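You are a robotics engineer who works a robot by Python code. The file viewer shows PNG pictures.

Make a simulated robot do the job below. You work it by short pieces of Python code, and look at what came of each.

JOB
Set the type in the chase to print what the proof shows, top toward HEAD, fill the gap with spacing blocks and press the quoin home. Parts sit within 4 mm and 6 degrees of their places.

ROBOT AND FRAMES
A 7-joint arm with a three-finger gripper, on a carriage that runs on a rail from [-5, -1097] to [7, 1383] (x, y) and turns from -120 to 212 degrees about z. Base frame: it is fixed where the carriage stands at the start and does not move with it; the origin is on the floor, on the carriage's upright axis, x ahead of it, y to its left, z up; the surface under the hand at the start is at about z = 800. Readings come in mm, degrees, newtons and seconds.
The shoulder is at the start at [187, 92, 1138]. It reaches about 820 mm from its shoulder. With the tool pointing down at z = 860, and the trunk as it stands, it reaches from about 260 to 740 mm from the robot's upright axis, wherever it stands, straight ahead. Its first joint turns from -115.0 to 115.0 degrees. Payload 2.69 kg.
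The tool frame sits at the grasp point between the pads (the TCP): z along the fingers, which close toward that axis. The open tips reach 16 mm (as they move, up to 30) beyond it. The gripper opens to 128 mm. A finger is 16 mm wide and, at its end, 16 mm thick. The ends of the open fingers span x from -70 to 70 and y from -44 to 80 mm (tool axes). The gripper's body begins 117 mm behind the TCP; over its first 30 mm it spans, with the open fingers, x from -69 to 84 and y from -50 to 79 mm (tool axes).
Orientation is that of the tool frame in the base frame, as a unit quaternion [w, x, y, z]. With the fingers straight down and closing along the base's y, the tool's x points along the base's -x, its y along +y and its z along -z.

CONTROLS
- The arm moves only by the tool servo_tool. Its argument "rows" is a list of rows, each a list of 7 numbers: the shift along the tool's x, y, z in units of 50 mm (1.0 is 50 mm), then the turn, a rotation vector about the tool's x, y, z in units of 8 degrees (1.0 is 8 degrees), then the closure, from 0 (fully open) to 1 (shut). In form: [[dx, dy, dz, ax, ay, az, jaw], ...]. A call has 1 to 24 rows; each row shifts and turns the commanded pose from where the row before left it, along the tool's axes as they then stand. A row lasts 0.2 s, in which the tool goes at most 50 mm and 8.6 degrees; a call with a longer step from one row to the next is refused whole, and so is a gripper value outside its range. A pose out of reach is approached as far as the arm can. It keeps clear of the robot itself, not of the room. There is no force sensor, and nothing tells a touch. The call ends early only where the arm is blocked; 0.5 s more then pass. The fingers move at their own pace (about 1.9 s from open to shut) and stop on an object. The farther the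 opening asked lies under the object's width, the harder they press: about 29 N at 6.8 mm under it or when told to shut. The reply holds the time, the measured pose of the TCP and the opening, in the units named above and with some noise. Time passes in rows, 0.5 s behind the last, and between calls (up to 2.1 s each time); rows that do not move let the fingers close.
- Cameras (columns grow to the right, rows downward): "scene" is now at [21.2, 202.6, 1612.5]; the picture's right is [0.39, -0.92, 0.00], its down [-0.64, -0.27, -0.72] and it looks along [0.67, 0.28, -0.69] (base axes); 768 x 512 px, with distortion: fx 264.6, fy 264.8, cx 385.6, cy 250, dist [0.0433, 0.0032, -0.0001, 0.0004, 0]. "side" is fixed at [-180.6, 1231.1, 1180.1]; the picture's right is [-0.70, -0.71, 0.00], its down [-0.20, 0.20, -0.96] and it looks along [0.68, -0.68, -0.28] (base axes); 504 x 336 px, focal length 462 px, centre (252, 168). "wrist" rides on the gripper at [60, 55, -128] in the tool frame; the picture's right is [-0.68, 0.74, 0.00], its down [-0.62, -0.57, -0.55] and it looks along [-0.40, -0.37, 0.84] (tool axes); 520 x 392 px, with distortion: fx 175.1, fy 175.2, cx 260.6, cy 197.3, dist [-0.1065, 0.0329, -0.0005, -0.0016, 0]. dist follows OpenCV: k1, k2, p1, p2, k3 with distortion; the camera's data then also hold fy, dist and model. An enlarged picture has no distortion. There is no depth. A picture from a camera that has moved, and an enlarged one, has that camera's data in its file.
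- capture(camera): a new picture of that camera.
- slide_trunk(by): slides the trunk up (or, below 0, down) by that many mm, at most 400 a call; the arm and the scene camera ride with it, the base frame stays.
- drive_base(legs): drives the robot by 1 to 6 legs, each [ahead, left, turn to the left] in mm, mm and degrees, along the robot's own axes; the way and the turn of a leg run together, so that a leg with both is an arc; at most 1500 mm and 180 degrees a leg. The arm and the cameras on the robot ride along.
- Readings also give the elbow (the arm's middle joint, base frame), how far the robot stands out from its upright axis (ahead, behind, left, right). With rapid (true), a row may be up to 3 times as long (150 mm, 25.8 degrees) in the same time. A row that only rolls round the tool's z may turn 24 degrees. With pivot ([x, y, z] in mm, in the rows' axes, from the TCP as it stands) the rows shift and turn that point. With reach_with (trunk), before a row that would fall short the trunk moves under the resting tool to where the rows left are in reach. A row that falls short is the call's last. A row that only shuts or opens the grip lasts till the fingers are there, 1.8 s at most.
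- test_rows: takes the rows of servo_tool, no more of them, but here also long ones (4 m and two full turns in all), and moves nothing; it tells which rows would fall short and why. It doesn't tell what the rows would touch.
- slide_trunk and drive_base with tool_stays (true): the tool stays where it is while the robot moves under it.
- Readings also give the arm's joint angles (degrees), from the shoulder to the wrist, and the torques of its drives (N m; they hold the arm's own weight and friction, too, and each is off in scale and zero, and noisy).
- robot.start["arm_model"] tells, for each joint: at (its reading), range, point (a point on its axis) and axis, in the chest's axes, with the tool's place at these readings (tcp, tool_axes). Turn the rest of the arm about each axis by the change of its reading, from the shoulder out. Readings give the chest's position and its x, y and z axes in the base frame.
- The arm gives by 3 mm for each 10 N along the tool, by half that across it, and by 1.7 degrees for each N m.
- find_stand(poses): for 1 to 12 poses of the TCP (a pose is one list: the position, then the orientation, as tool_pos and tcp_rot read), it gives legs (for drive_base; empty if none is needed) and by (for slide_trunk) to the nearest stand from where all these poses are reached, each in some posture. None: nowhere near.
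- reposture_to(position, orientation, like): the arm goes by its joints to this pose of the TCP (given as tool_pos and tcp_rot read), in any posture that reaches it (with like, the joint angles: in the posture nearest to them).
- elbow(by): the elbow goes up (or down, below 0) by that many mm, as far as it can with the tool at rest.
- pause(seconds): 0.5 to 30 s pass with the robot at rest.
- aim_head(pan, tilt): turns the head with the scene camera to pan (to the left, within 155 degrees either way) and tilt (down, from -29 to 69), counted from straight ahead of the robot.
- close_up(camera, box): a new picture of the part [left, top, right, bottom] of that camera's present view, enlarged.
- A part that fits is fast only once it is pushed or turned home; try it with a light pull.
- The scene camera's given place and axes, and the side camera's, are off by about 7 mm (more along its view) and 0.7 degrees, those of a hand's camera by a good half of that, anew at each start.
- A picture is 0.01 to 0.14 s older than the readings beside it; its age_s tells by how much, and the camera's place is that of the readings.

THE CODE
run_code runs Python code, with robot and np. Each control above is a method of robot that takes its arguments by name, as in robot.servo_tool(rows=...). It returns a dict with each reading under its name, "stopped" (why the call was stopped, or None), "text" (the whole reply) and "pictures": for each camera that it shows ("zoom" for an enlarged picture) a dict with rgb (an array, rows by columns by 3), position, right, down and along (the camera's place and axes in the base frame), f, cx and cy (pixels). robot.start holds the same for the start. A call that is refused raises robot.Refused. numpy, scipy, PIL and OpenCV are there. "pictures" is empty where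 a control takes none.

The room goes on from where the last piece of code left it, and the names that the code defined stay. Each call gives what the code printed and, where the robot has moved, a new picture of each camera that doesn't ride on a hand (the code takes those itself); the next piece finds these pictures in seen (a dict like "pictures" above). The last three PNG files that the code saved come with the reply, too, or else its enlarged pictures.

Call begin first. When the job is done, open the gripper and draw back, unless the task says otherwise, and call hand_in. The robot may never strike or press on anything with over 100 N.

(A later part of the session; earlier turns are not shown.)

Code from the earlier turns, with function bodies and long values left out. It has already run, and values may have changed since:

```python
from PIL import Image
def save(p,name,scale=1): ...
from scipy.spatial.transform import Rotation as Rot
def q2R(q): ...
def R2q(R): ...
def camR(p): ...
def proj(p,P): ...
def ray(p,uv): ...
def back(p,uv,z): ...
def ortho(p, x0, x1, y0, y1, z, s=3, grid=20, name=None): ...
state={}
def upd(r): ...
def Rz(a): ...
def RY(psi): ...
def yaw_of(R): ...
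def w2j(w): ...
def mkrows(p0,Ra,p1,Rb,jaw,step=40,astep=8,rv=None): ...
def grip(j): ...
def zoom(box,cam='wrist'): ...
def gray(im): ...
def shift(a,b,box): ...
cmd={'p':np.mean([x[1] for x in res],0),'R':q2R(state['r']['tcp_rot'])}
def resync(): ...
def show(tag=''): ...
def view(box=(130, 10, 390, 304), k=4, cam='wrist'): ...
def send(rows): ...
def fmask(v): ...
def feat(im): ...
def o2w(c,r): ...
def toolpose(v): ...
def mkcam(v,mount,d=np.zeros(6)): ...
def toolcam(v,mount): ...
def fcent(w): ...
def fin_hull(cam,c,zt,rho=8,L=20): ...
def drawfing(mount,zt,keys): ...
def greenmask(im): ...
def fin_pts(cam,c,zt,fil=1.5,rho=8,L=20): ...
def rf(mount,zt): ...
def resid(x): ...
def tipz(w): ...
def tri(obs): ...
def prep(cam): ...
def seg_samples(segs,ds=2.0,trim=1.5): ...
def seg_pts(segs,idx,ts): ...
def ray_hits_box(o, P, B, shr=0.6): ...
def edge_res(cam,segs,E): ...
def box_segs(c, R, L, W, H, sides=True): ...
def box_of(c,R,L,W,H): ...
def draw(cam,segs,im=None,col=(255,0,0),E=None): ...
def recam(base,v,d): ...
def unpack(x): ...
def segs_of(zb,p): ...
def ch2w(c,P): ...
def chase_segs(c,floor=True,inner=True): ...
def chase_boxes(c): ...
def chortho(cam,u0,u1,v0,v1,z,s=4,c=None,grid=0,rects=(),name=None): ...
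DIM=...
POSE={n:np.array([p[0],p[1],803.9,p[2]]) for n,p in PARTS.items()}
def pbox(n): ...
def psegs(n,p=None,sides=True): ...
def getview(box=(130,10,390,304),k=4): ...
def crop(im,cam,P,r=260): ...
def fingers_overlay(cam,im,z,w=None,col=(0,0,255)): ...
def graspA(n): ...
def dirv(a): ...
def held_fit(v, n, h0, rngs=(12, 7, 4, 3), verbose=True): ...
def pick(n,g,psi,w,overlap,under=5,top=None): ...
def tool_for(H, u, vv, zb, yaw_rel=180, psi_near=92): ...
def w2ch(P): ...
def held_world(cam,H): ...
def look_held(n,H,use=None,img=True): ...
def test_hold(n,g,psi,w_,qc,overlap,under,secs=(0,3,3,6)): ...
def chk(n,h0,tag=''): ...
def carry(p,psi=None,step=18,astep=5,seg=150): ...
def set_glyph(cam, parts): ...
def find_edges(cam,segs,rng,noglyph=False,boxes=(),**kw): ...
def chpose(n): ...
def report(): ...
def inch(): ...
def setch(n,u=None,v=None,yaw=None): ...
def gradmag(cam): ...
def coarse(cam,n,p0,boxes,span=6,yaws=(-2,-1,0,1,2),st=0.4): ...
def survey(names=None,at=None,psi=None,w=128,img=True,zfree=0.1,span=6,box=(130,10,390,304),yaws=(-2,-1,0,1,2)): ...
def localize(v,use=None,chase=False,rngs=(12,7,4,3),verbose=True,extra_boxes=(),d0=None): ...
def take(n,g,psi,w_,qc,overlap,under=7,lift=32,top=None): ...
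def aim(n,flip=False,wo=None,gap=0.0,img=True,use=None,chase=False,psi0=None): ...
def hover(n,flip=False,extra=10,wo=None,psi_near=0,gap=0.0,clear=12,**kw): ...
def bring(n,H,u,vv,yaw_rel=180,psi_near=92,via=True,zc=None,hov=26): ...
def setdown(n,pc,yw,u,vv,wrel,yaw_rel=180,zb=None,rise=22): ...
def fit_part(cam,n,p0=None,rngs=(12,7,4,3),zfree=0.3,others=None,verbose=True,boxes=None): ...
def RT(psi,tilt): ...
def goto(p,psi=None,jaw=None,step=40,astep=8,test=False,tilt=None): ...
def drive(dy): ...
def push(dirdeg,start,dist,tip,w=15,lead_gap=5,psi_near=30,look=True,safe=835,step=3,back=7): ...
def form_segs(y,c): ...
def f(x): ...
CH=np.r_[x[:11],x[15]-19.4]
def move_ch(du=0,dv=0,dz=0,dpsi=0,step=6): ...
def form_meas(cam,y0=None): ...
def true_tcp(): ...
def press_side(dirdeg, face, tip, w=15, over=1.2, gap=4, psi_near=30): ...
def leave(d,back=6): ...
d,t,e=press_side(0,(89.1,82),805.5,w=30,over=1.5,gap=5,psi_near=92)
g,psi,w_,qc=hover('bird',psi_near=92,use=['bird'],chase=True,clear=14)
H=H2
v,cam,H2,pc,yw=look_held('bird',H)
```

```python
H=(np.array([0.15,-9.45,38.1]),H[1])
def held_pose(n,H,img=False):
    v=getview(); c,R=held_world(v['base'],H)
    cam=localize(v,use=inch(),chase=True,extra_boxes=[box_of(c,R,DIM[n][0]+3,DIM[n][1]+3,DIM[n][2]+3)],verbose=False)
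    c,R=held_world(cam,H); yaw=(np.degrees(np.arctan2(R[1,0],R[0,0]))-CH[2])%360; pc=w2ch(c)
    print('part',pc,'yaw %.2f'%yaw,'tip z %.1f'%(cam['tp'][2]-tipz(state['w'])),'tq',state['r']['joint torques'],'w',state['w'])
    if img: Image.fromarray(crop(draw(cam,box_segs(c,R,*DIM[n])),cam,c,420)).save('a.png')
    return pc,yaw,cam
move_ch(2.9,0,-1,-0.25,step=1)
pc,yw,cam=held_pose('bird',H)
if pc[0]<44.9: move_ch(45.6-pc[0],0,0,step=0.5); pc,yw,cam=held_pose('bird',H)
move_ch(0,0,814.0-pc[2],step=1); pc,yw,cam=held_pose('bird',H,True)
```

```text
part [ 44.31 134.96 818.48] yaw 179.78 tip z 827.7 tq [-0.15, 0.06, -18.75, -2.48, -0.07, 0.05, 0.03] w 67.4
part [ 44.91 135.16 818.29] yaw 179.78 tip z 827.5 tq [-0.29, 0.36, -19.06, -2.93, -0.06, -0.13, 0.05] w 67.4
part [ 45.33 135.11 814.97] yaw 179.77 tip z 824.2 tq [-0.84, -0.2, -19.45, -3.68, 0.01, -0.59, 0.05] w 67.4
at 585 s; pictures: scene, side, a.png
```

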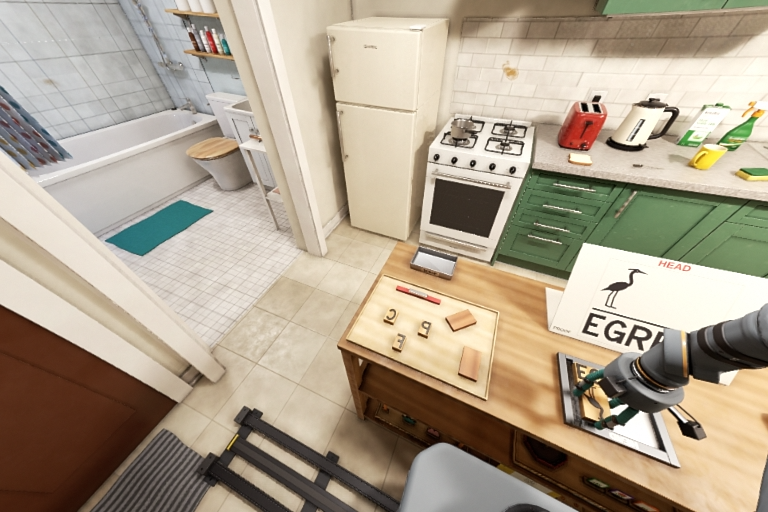

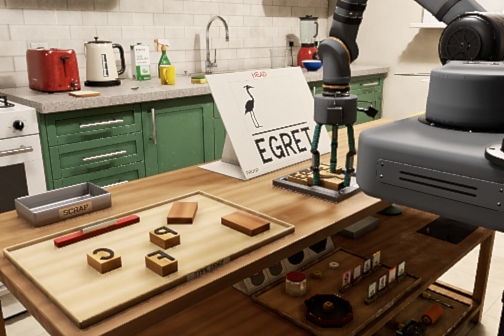

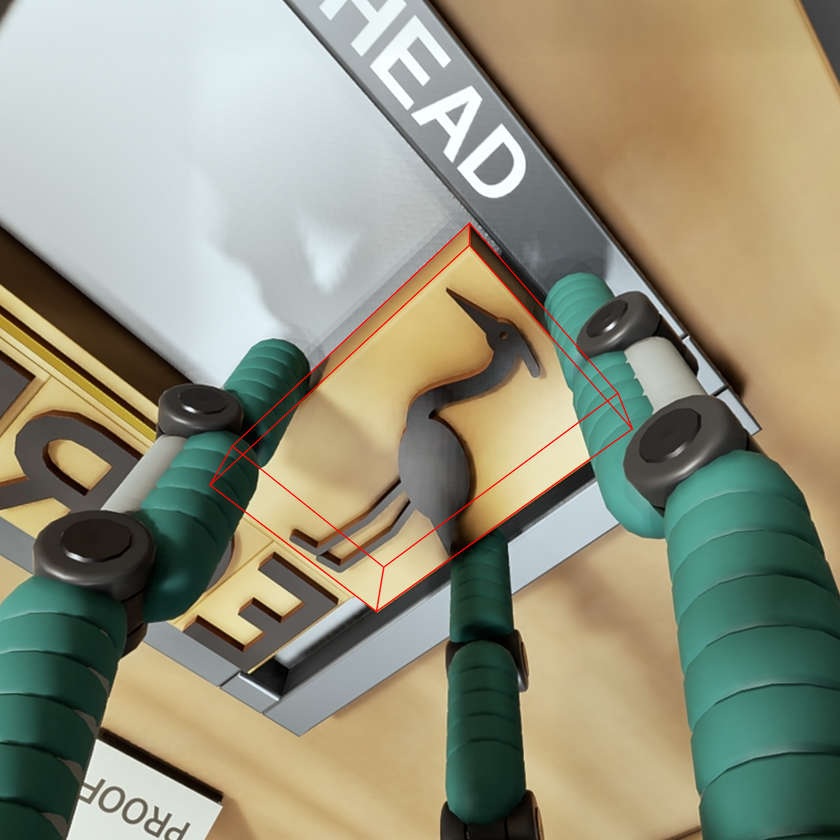

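```python
move_ch(-0.3,0,-3.5,step=1); pc,yw,cam=held_pose('bird',H)
move_ch(-0.2,0,807.8-pc[2],step=1); pc,yw,cam=held_pose('bird',H,True)
```

```text
part [ 45.18 135.24 811.22] yaw 179.78 tip z 820.4 tq [0.02, -0.1, -18.87, -2.49, 0.16, -0.24, 0.01] w 67.4
part [ 45.26 135.47 807.8 ] yaw 179.79 tip z 817.0 tq [-0.6, -0.09, -17.75, -2.68, 0.12, -0.47, 0.09] w 67.4
at 587 s; pictures: scene, side, a.png
```

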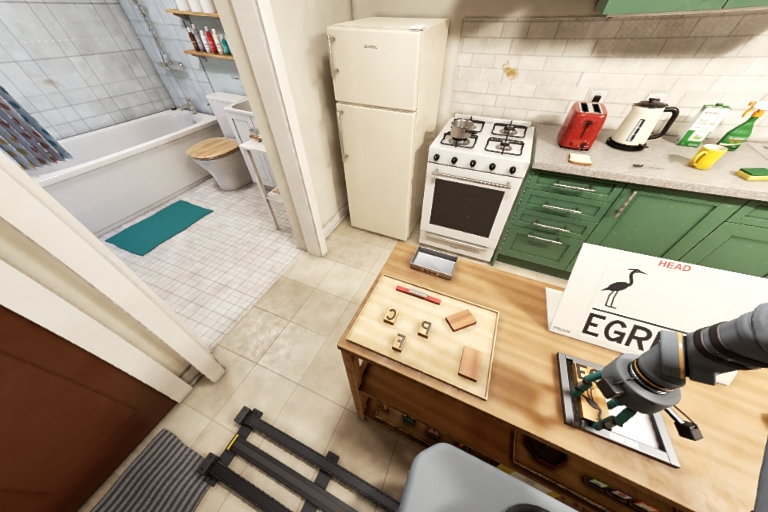

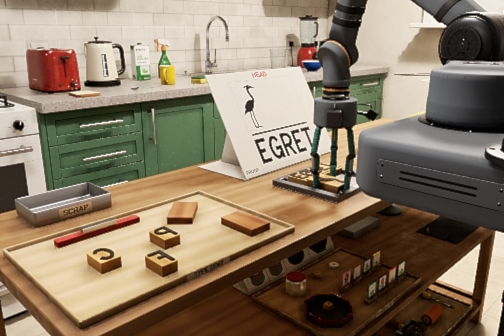

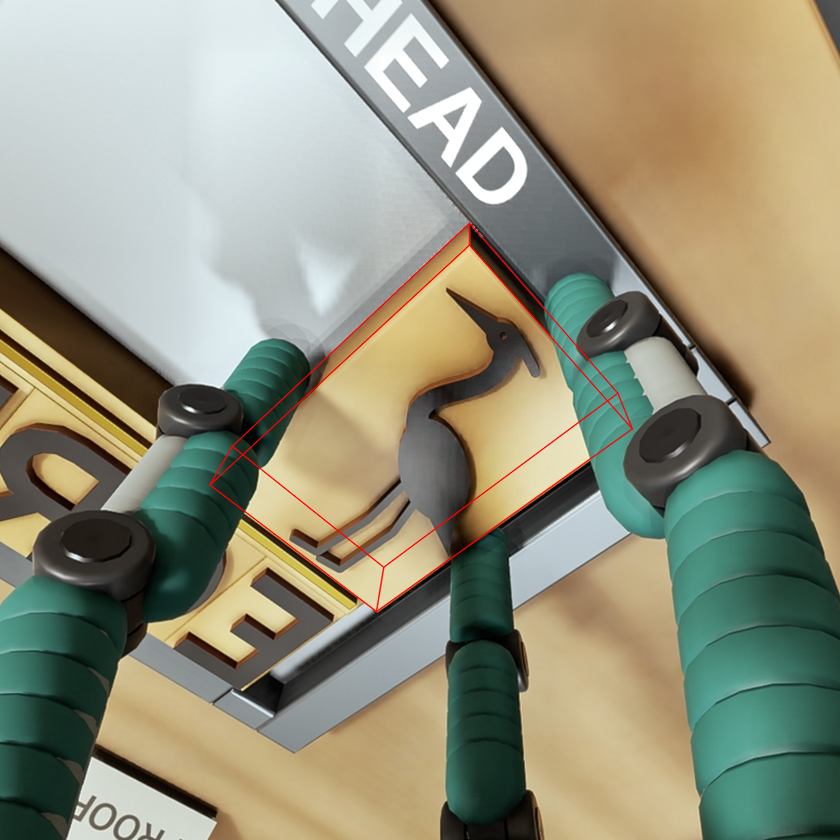

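```python
grip(w2j(w_+6)); send([[0,0,0,0,0,0,state['jaw']]]); state['held']=None
POSE['bird']=np.r_[ch2w(CH,[45,135.4,CH[11]]),CH[2]+180]
move_ch(0,0,22,step=4)
cam=survey(at=(75,95,900),psi=45,names=['bird','rule'],yaws=(-1,0,1),span=2,zfree=2)
save(zoom([265,155,365,215],'side'),'b.png',2)
```

```text
loc d [-0.33  0.63  0.01  0.04  0.08  0.06] n 533 inl 0.95 tcp [ 74.71  94.66 899.16] vs cmd [-0.27 -0.36 -0.84] yaw 44.96
   bird u 45.72 v 135.66 z 802.32 yaw 179.99 n 430
   rule u 94.60 v 81.85 z 802.40 yaw 269.79 n 436
at 592 s; pictures: scene, side, a.png, b.png
```

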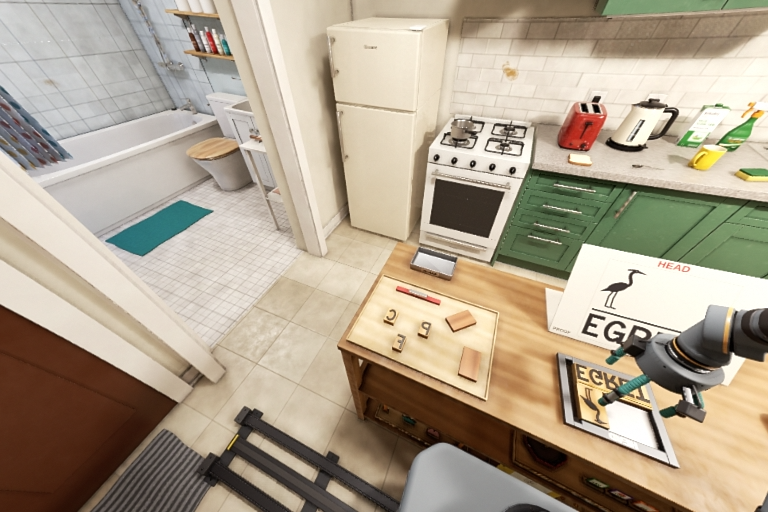

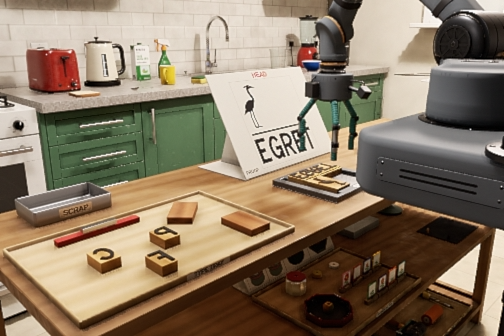

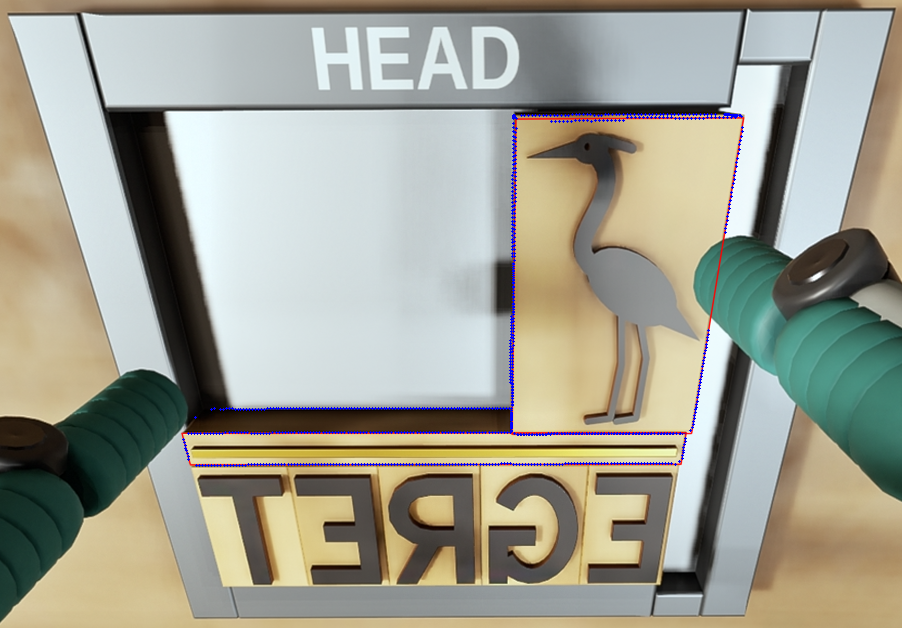

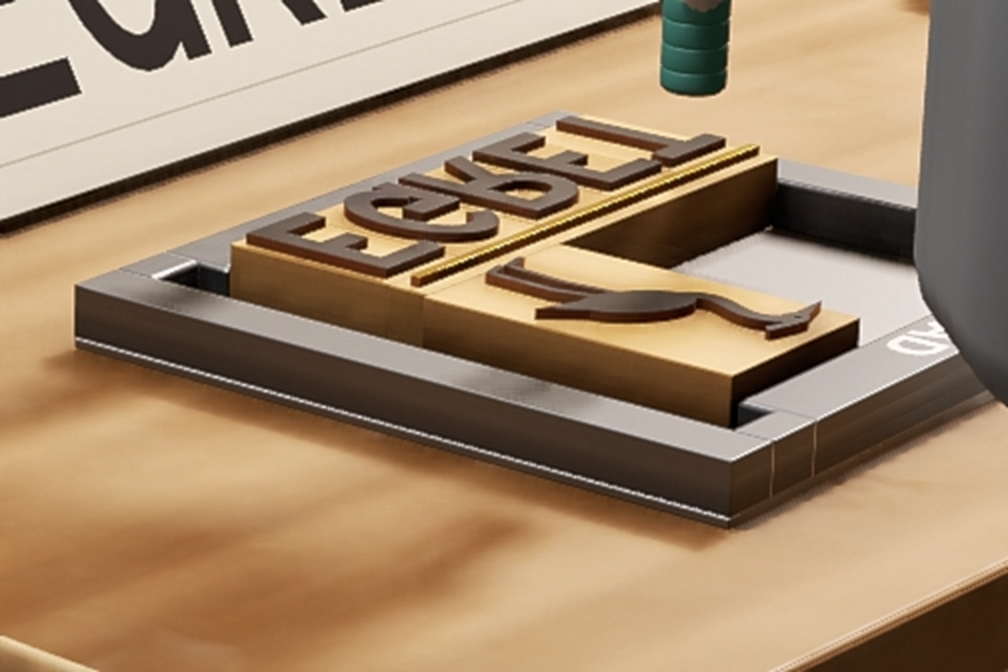

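```python
POSE['bird']=np.r_[ch2w(CH,[45.2,135.6,CH[11]]),CH[2]+180]; POSE['rule']=np.r_[ch2w(CH,[94.75,81.75,CH[11]]),CH[2]+270]; setch('E2',u=126.1,v=147.4,yaw=180)
goto([480,540,900],-60,step=30)
g,psi,w_,qc=hover('spA',psi_near=-90,clear=9); print(w_)
```

```text
loc d [-0.46  0.33 -0.79  0.03 -0.07  0.03] n 690 inl 0.91 tcp [ 55.24 437.79 860.17] vs cmd [ 0.16 -1.84 -1.51] yaw -90.24
spA fit [427.5  640.95 803.87  -0.3 ] n 306 inl 0.94
corr [-0.15  1.79] dpsi -0.06 dz 1.51
62.5196366097891
at 597 s; pictures: scene, side, a.png
```

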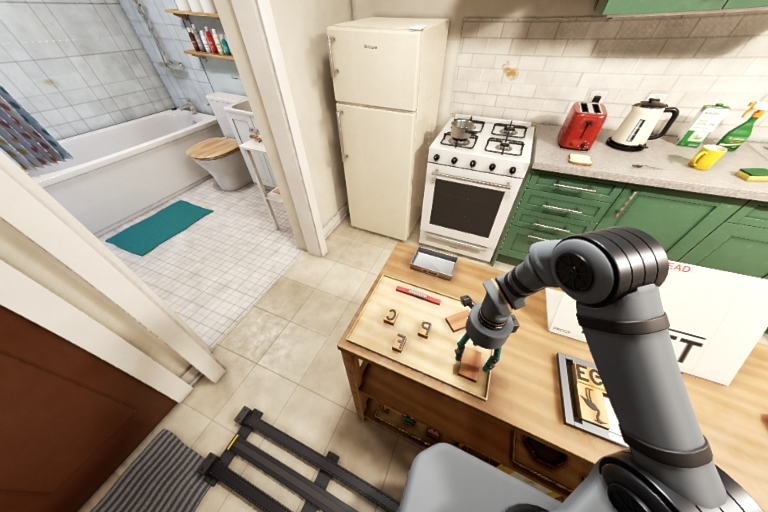

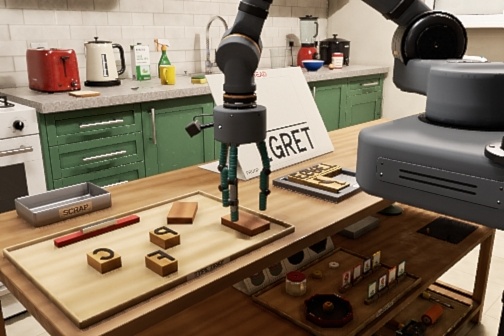

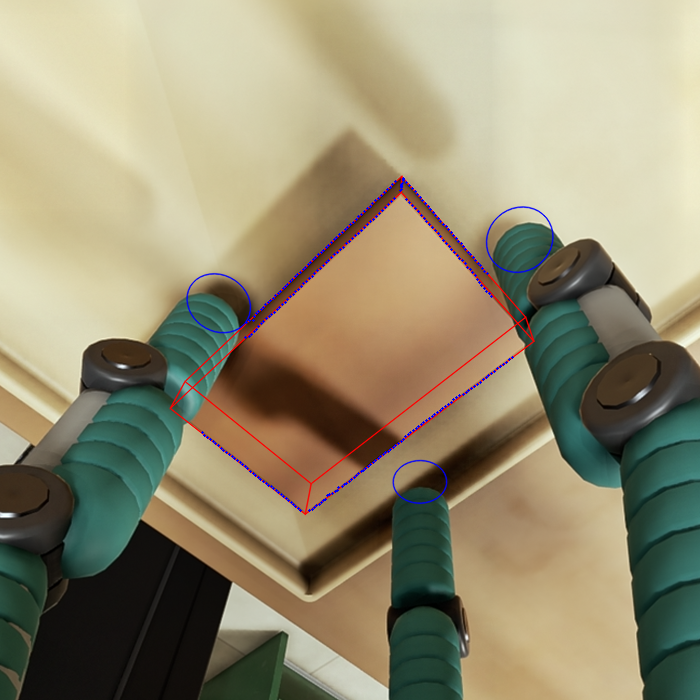

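```python
H=take('spA',g,psi,w_,qc,8,lift=34)
v,cam,H2,pc,yw=bring('spA',H,42.3,61.5,hov=28)
```

```text
gripped p [440.7 641.4 840.4] err [ 0.6 -1.3 -1.9] yaw -90.3 tilt 0.1 w 61.0 J [37.6, -76.8, 45.0, 118.5, -4.8, 19.1, 124.8]
held spA dx [ 0.38  0.05 -0.17  0.02  1.24  0.28] c [  0.38 -12.69  36.7 ] n 315 inl 0.94
w 61.0
 p [433.9 259.3 866.6] err [ 0.1 -3.   0.1] yaw 93.2 tilt 0.3 w 61.0 J [72.2, -51.8, 43.0, 113.8, -7.1, 27.2, -120.3]
held spA dx [-0.12 -0.17  0.18  0.11 -0.36  0.01] c [  0.26 -12.86  36.89] n 309 inl 0.93
loc d [ 0.59  0.92 -0.53  0.03 -0.18  0.13] n 602 inl 0.94 tcp [ 30.01  60.58 865.85] vs cmd [ 0.46 -1.21 -0.69] yaw 93.36
part in chase [ 42.8   60.4  828.94] yaw 180.17 tilt 0.92
at 619 s; pictures: scene, side, b.png, a.png
```

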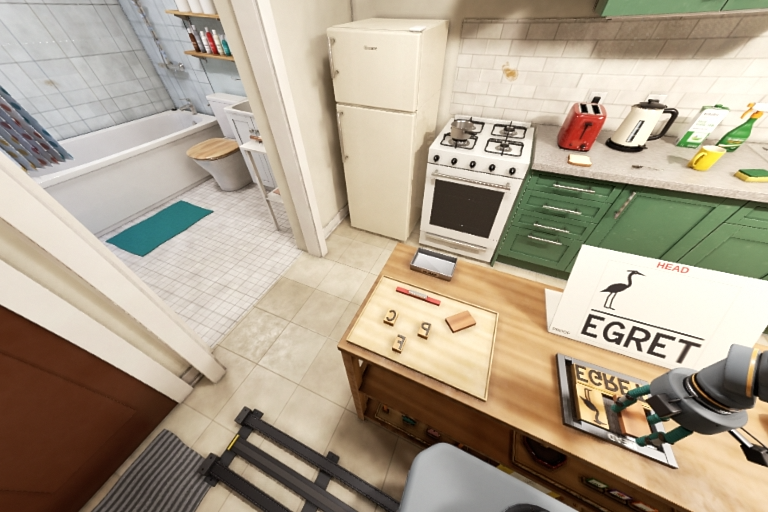

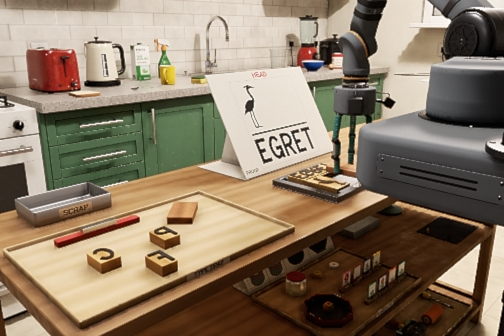

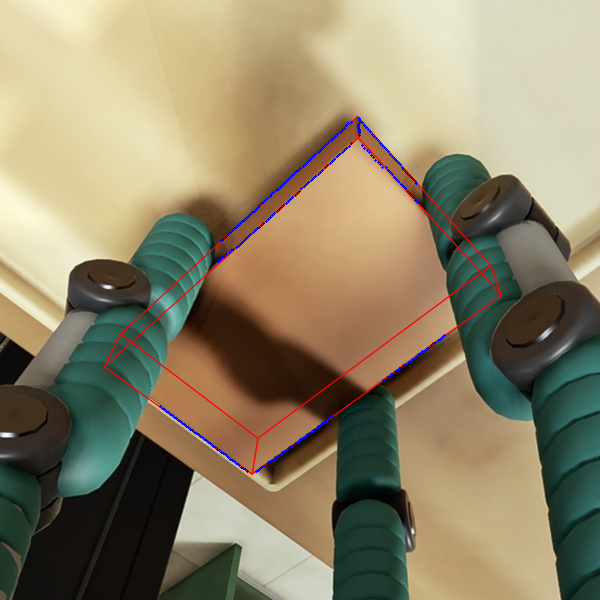

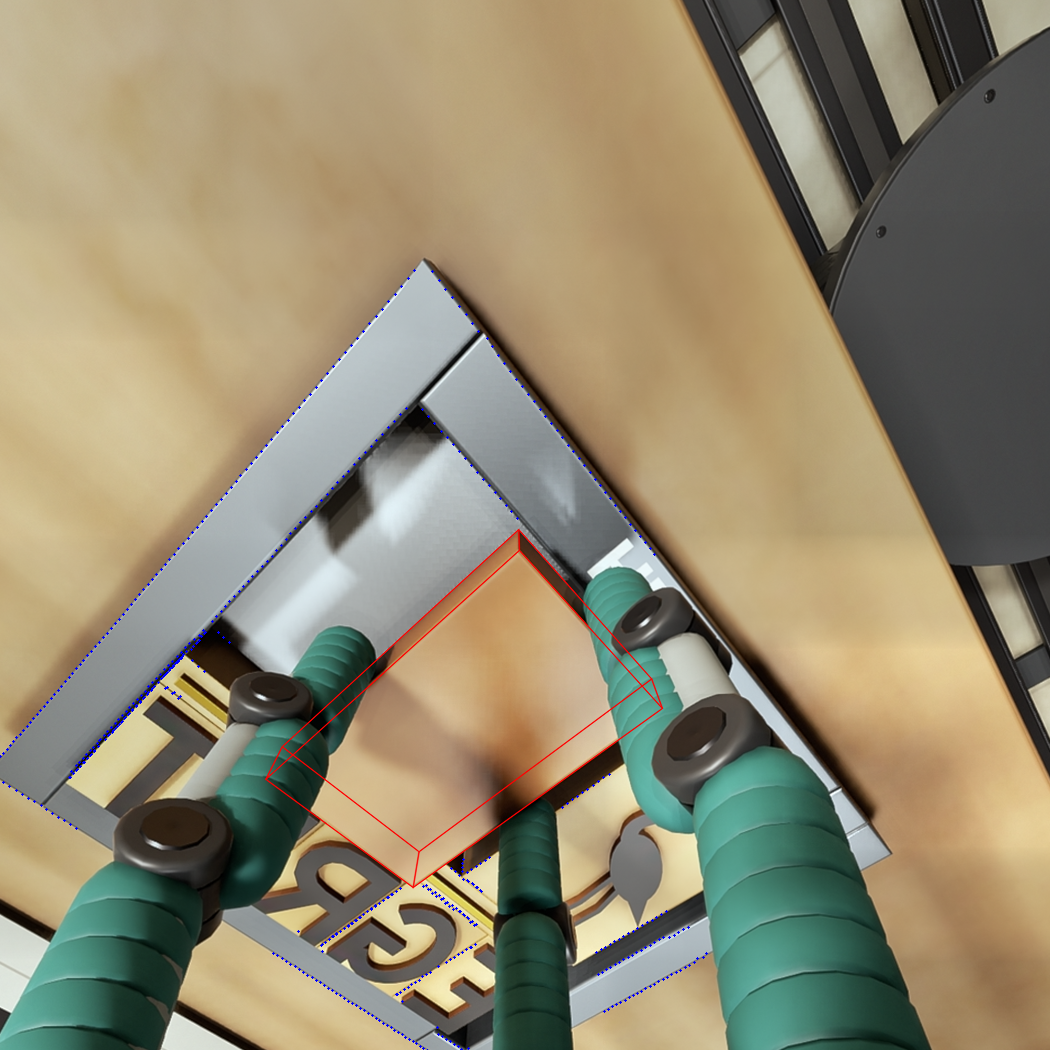

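```python
H=(np.array([0.3,-12.8,36.9]),H2[1])
def insert(n,H,pc,yw,vv,zlow=818.4,zend=809.5,ucon=45.3):
    move_ch(42.6-pc[0],vv-pc[1],0,180-yw,step=2); move_ch(0,0,zlow-pc[2],step=3); pc,yw,cam=held_pose(n,H)
    move_ch(ucon+0.3-pc[0],vv-pc[1],zlow-pc[2],180-yw,step=1); pc,yw,cam=held_pose(n,H)
    for k in range(2):
        if pc[0]<ucon-0.45: move_ch(ucon+0.3-pc[0],0,0,step=0.5); pc,yw,cam=held_pose(n,H)
    move_ch(0,0,813.5-pc[2],step=1); pc,yw,cam=held_pose(n,H,True)
    return pc,yw
pc,yw=insert('spA',H,pc,yw,61.5)
```

```text
part [ 41.96  61.93 819.42] yaw 180.25 tip z 826.8 tq [0.25, -0.28, -19.76, -2.69, 0.09, -0.11, 0.05] w 61.0
part [ 44.79  61.6  818.2 ] yaw 179.71 tip z 825.6 tq [-0.02, -0.21, -20.48, -2.87, 0.02, -0.11, -0.07] w 61.0
part [ 45.22  61.34 817.63] yaw 179.76 tip z 825.0 tq [-0.7, -0.1, -19.99, -3.39, 0.05, -0.23, 0.06] w 61.0
part [ 45.35  61.26 815.02] yaw 179.86 tip z 822.4 tq [-0.3, -0.37, -21.19, -3.98, 0.35, -1.02, 0.02] w 61.0
at 623 s; pictures: scene, side, a.png
```

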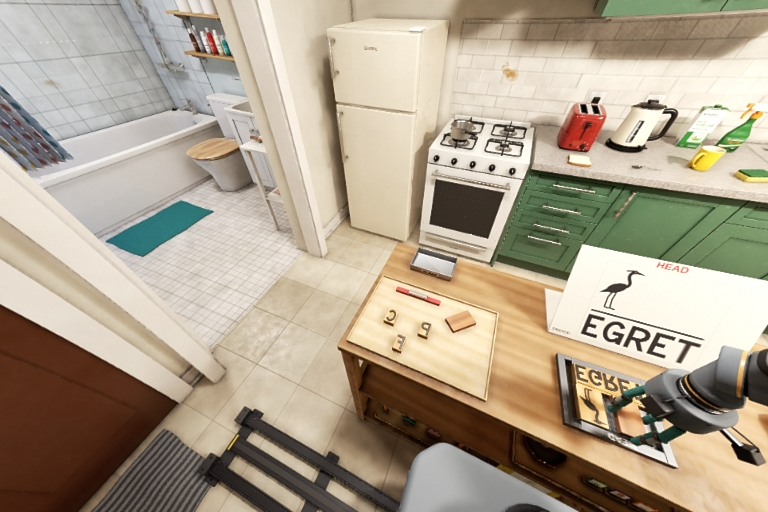

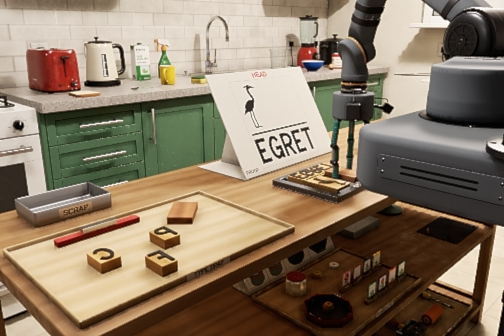

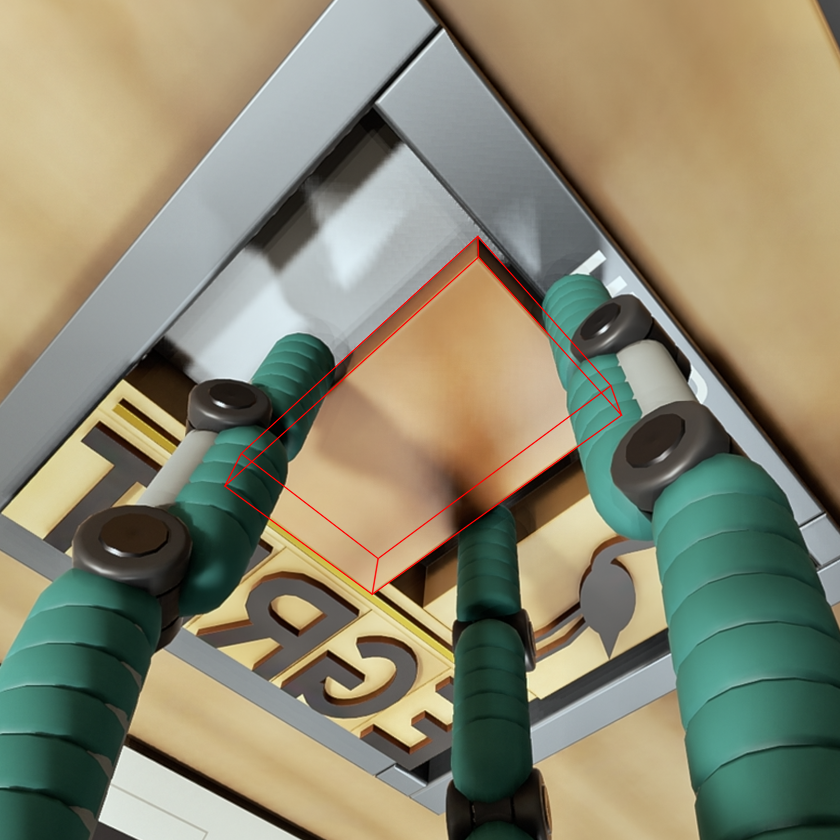

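```python
move_ch(-0.5,0,-3,step=1); pc,yw,cam=held_pose('spA',H)
assert pc[2]<813.3 and state['r']['joint torques'][2]<-17.5
move_ch(-0.2,0,809.6-pc[2],step=1); pc,yw,cam=held_pose('spA',H)
grip(w2j(w_+4)); send([[0,0,0,0,0,0,state['jaw']]]); state['held']=None
POSE['spA']=np.r_[ch2w(CH,[45,pc[1],CH[11]]),CH[2]+180]
move_ch(0,0,22,step=4)
cam=survey(at=(75,85,900),psi=45,names=['spA','bird'],yaws=(-1,0,1),span=2,zfree=2)
```

```text
part [ 45.26  61.65 811.72] yaw 179.80 tip z 819.1 tq [-0.73, -0.46, -21.49, -3.86, 0.25, -0.76, 0.01] w 61.0
part [ 45.21  61.72 809.4 ] yaw 179.79 tip z 816.8 tq [-0.16, -0.1, -20.62, -3.17, 0.14, -0.13, -0.03] w 61.0
loc d [-0.63  0.96  0.21  0.06  0.06  0.15] n 538 inl 0.93 tcp [ 75.1   84.45 901.09] vs cmd [ 0.12 -0.54  1.09] yaw 45.17
   spA u 44.96 v 61.75 z 802.35 yaw 180.01 n 433
   bird u 45.75 v 136.57 z 802.31 yaw 180.22 n 408
at 630 s; pictures: scene, side, a.png
```

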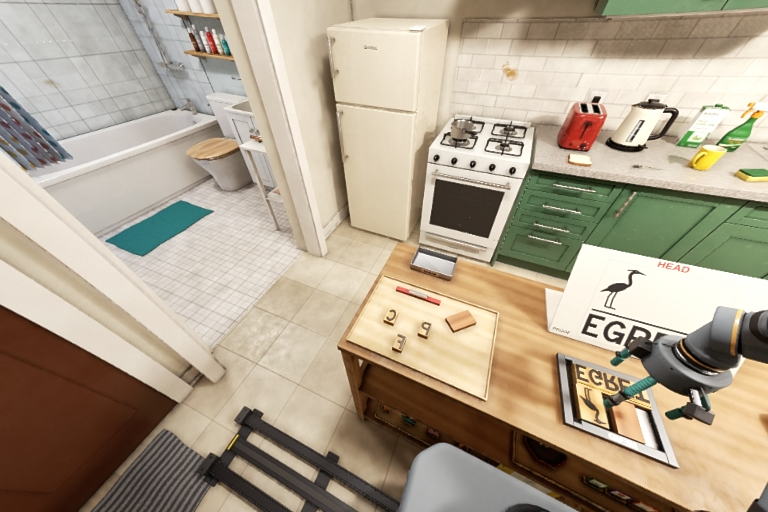

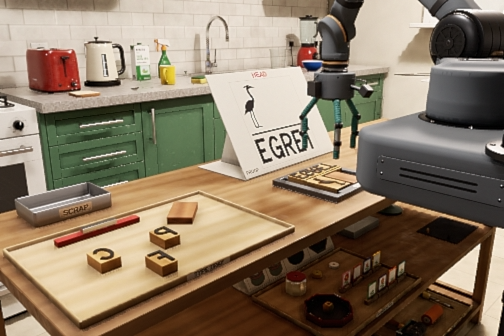

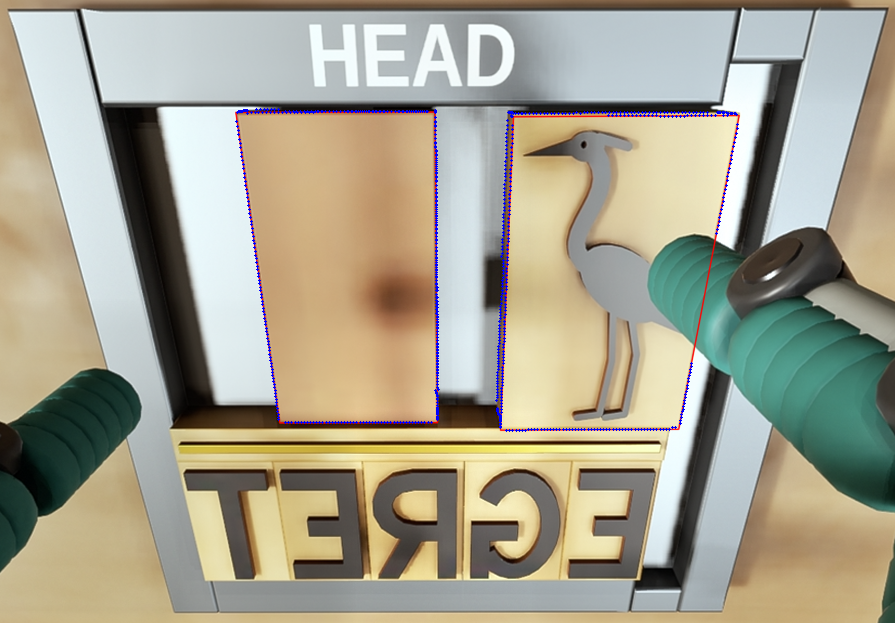

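```python
POSE['bird']=np.r_[ch2w(CH,[45.2,136.4,CH[11]]),CH[2]+180]; POSE['spA'][2]=CH[11]
wq=2.5; s=np.array([45,20.6,810+tipz(wq)])
goto(ch2w(CH,[s[0],s[1],875]),62.9,jaw=1.0,step=30); grip(1.0); goto(ch2w(CH,[s[0],s[1],824+tipz(wq)]),step=10)
t,cam=true_tcp(); print(t); move_ch(s[0]-t[0],s[1]-t[1],820+tipz(wq)-t[2],62.9-yaw_of(cam['tR']),step=2)
t,cam=true_tcp(); print(t); move_ch(s[0]-t[0],s[1]-t[1],s[2]-t[2],step=1.5)
t,cam=true_tcp(); print(t,state['r']['joint torques'])
assert abs(t[2]-s[2])<2
move_ch(0,55.2-12.6-1.5-t[1],0,step=2); t,cam=true_tcp(); print(t,state['r']['joint torques'])
if t[1]<42.0: move_ch(0,42.6-t[1],0,step=0.5); t,cam=true_tcp(); print(t,state['r']['joint torques'])
leave(dirv(90))
setch('spA',v=81)
cam=survey(at=(75,85,900),psi=45,names=['spA','bird'],yaws=(-1,0,1),span=2)
```

```text
[ 45.77  20.31 851.59]
[ 45.19  20.39 847.5 ]
[ 45.72  20.09 837.54] [0.4, -0.44, -21.3, -2.69, 0.13, -0.06, 0.02]
[ 44.71  41.89 836.39] [0.0, -0.57, -20.14, -2.37, 0.19, 0.09, 0.05]
[ 44.47  42.72 836.61] [0.11, -0.16, -20.53, -2.59, -0.02, 0.21, -0.07]
loc d [-0.04 -0.23  0.48 -0.04  0.08  0.17] n 533 inl 0.92 tcp [ 75.4   84.38 901.99] vs cmd [ 0.43 -0.6   1.99] yaw 45.16
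   spA u 45.09 v 81.03 z 801.70 yaw 180.09 n 346
   bird u 45.76 v 136.63 z 802.07 yaw 180.16 n 406
at 645 s; pictures: scene, side, a.png
```

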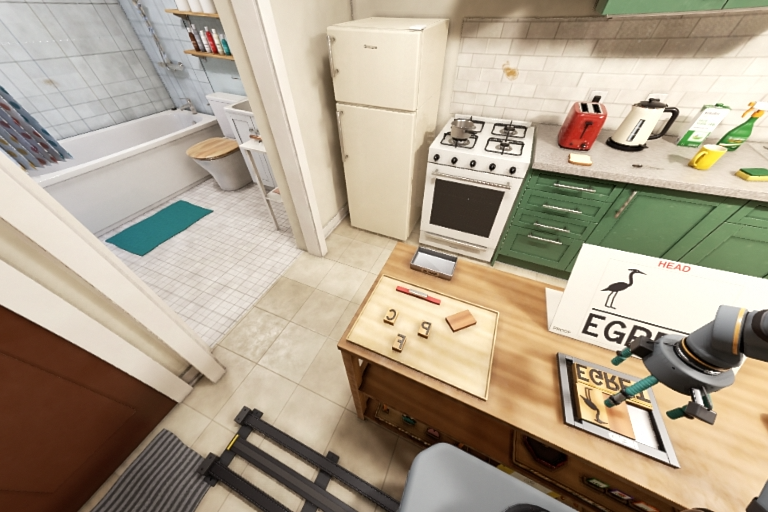

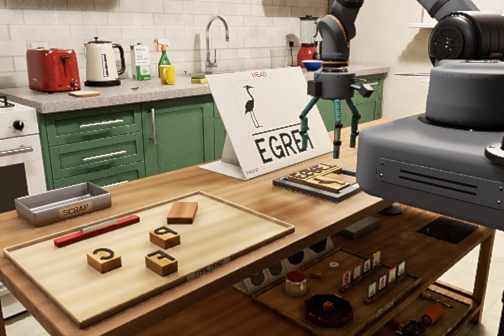

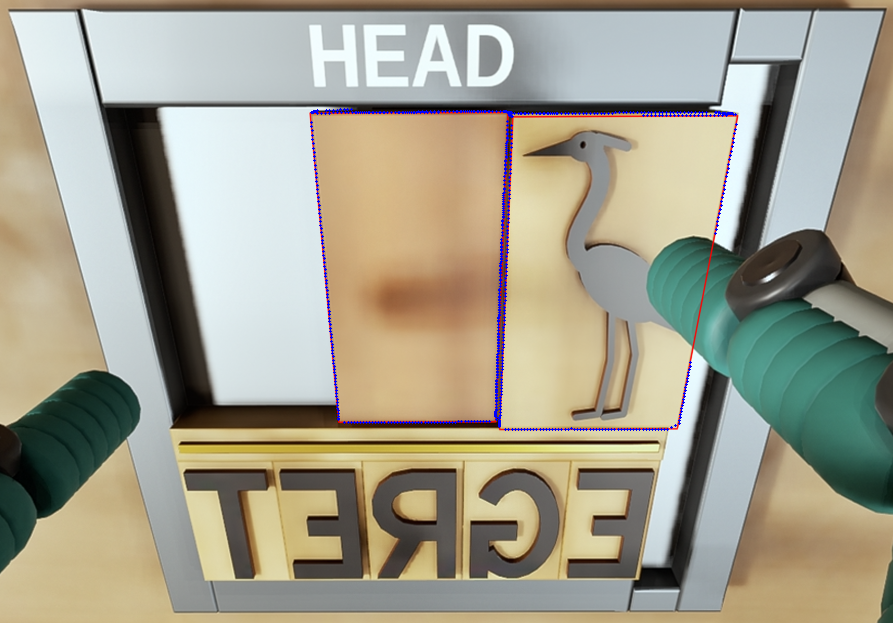

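```python
POSE['bird']=np.r_[ch2w(CH,[45.2,136.4,CH[11]]),CH[2]+180]
goto([500,560,900],44,step=30)
g,psi,w_,qc=hover('spB',flip=True,psi_near=44,clear=9)
H=take('spB',g,psi,w_,qc,7.5,lift=34)
v,cam,H2,pc,yw=bring('spB',H,42.3,28,yaw_rel=0,hov=28)
```

```text
loc d [-0.94 -0.57  0.4  -0.13 -0.08 -0.15] n 369 inl 0.93 tcp [167.09 496.86 863.58] vs cmd [-1.92  0.26  1.9 ] yaw 44.22
spB fit [559.83 694.4  803.89 -45.93] n 318 inl 0.89
corr [ 1.89 -0.14] dpsi -0.14 dz -1.90
gripped p [552.3 701.6 840.2] err [-0.6 -1.7  0.8] yaw 43.9 tilt 0.1 w 60.9 J [23.3, -57.2, 55.8, 89.7, -10.1, 40.3, -20.4]
held spB dx [ 0.02 -0.25 -0.19  0.   -0.55 -0.32] c [  0.02 -12.99  37.19] n 315 inl 0.97
w 60.9
 p [436.4 229.7 869. ] err [1.2 1.1 2. ] yaw 92.8 tilt 0.3 w 61.0 J [69.8, -43.9, 42.9, 111.3, -7.8, 30.1, -125.9]
held spB dx [ 0.04 -0.29  0.55  1.05  0.17  0.16] c [  0.05 -13.29  37.74] n 313 inl 0.99
loc d [ 0.34  0.02 -1.01 -0.2  -0.07 -0.17] n 418 inl 0.96 tcp [ 30.23  29.45 867.76] vs cmd [0.85 1.41 0.74] yaw 92.53
part in chase [ 43.42  29.26 830.  ] yaw 359.81 tilt 0.96
at 666 s; pictures: scene, side, b.png, a.png
```

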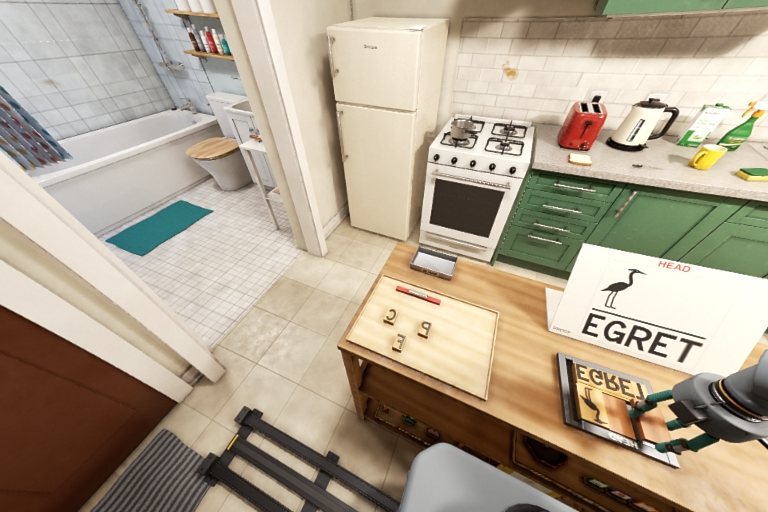

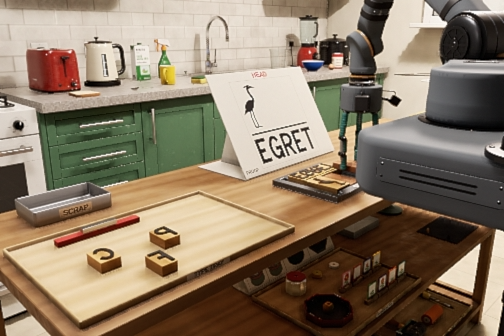

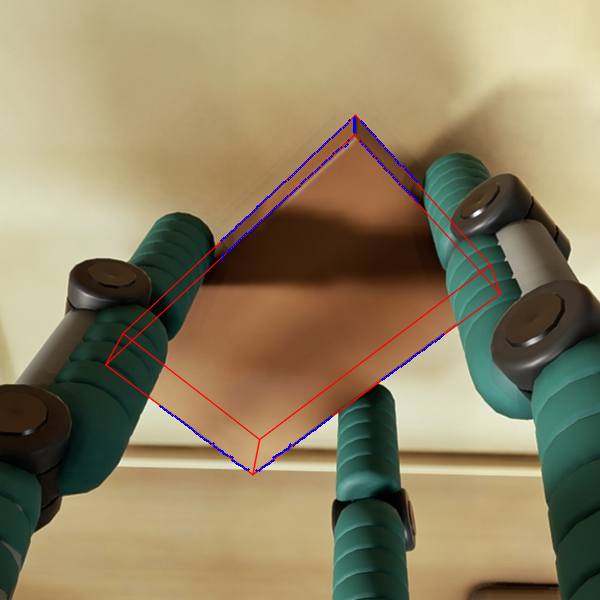

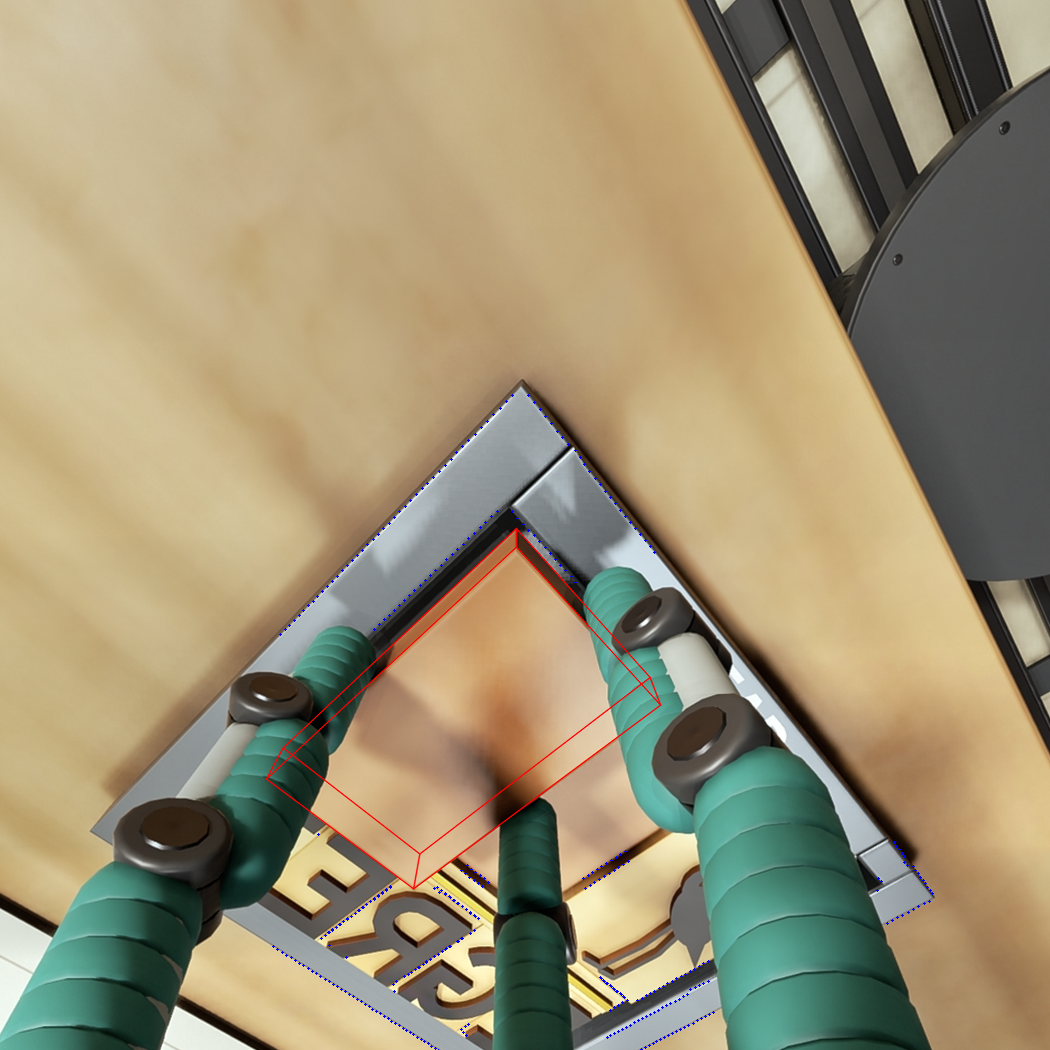

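```python
Rh=Rot.from_matrix([H[1],H2[1]]).mean().as_matrix()@Rz(180)
H=(np.array([0.05,-13.1,37.4]),Rh)
pc,yw,cam=held_pose('spB',H); assert abs(yw-180)<3
move_ch(42.6-pc[0],28-pc[1],0,180-yw,step=2); move_ch(0,0,819.3-pc[2],step=3); pc,yw,cam=held_pose('spB',H)
move_ch(45.4-pc[0],28-pc[1],818.8-pc[2],180-yw,step=1); pc,yw,cam=held_pose('spB',H)
for k in range(3):
    if pc[0]<44.85 or abs(pc[1]-28)>0.5: move_ch(max(0,45.4-pc[0]),28-pc[1],0,step=0.5); pc,yw,cam=held_pose('spB',H)
move_ch(0,0,816.3-pc[2],step=1); pc,yw,cam=held_pose('spB',H,True)
```

```text
part [ 43.23  29.26 830.32] yaw 179.88 tip z 838.2 tq [0.17, -0.24, -20.26, -2.9, 0.14, -0.11, 0.02] w 61.0
part [ 42.21  28.05 817.91] yaw 179.87 tip z 825.8 tq [0.35, -0.29, -20.83, -2.64, 0.06, -0.03, 0.04] w 61.0
part [ 44.47  27.55 819.27] yaw 179.87 tip z 827.2 tq [-0.25, 0.16, -20.39, -3.13, -0.12, 0.12, 0.03] w 61.0
part [ 45.41  28.03 820.01] yaw 180.14 tip z 828.0 tq [-0.33, -0.35, -20.74, -3.2, -0.01, 0.06, -0.07] w 61.0
part [ 45.39  28.02 816.53] yaw 180.31 tip z 824.5 tq [-0.31, -0.26, -21.05, -3.55, 0.11, -0.58, -0.03] w 61.0
at 671 s; pictures: scene, side, a.png
```

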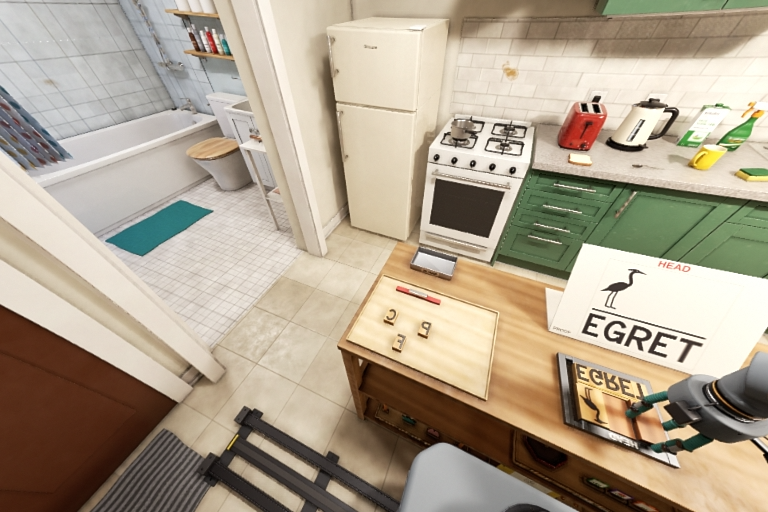

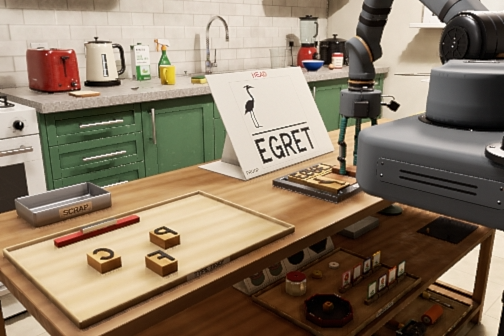

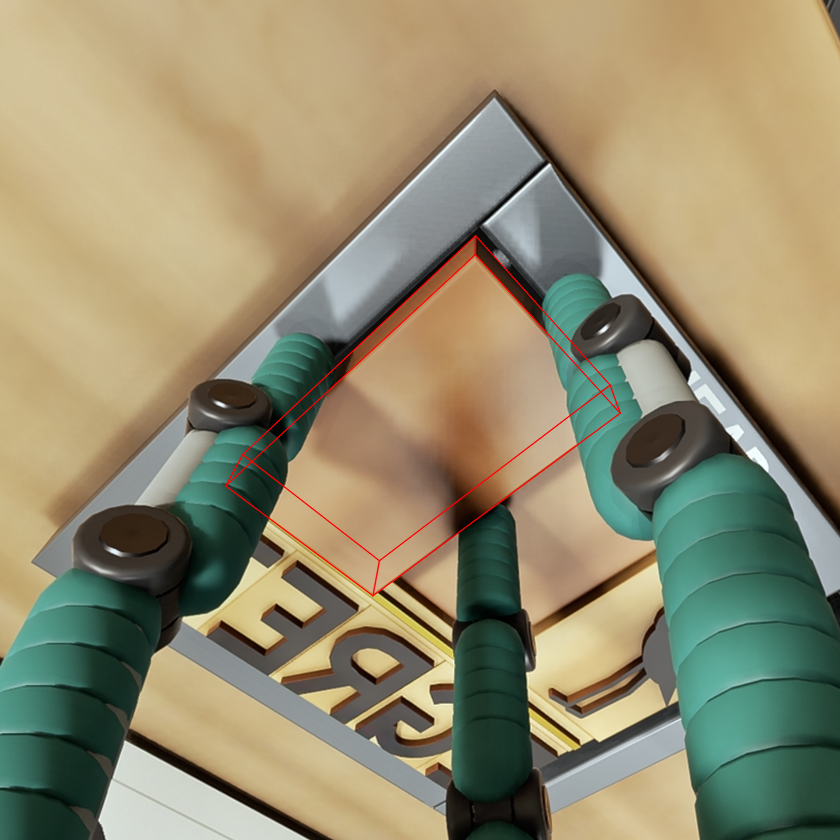

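```python
move_ch(0,0,-3,step=1); pc,yw,cam=held_pose('spB',H)
assert pc[2]<814.8 and state['r']['joint torques'][2]<-18.3
move_ch(-0.3,0,810.8-pc[2],step=1); pc,yw,cam=held_pose('spB',H)
assert pc[2]<812.3
grip(w2j(w_+5)); send([[0,0,0,0,0,0,state['jaw']]]); state['held']=None
POSE['spB']=np.r_[ch2w(CH,[45,pc[1],CH[11]]),CH[2]+180]
move_ch(0,0,22,step=4)
cam=survey(at=(75,85,900),psi=45,names=['spB','spA','bird'],yaws=(-1,0,1),span=2,zfree=2)
save(zoom([265,155,365,215],'side'),'b.png',2)
```

```text
part [ 45.47  27.62 814.5 ] yaw 180.28 tip z 822.4 tq [-0.25, -0.31, -20.34, -3.42, -0.02, -0.15, -0.04] w 61.0
part [ 45.31  27.72 810.42] yaw 180.32 tip z 818.3 tq [-0.29, -0.56, -20.29, -2.68, 0.12, -0.12, 0.01] w 61.0
loc d [-0.85 -0.21  0.72  0.    0.07  0.13] n 541 inl 0.87 tcp [ 73.99  84.87 900.7 ] vs cmd [-1.   -0.18  0.7 ] yaw 45.23
   spB u 45.27 v 27.55 z 801.91 yaw 179.88 n 387
   spA u 45.66 v 80.95 z 800.66 yaw 180.17 n 324
   bird u 45.04 v 136.41 z 803.40 yaw 180.18 n 426
at 678 s; pictures: scene, side, a.png, b.png
```

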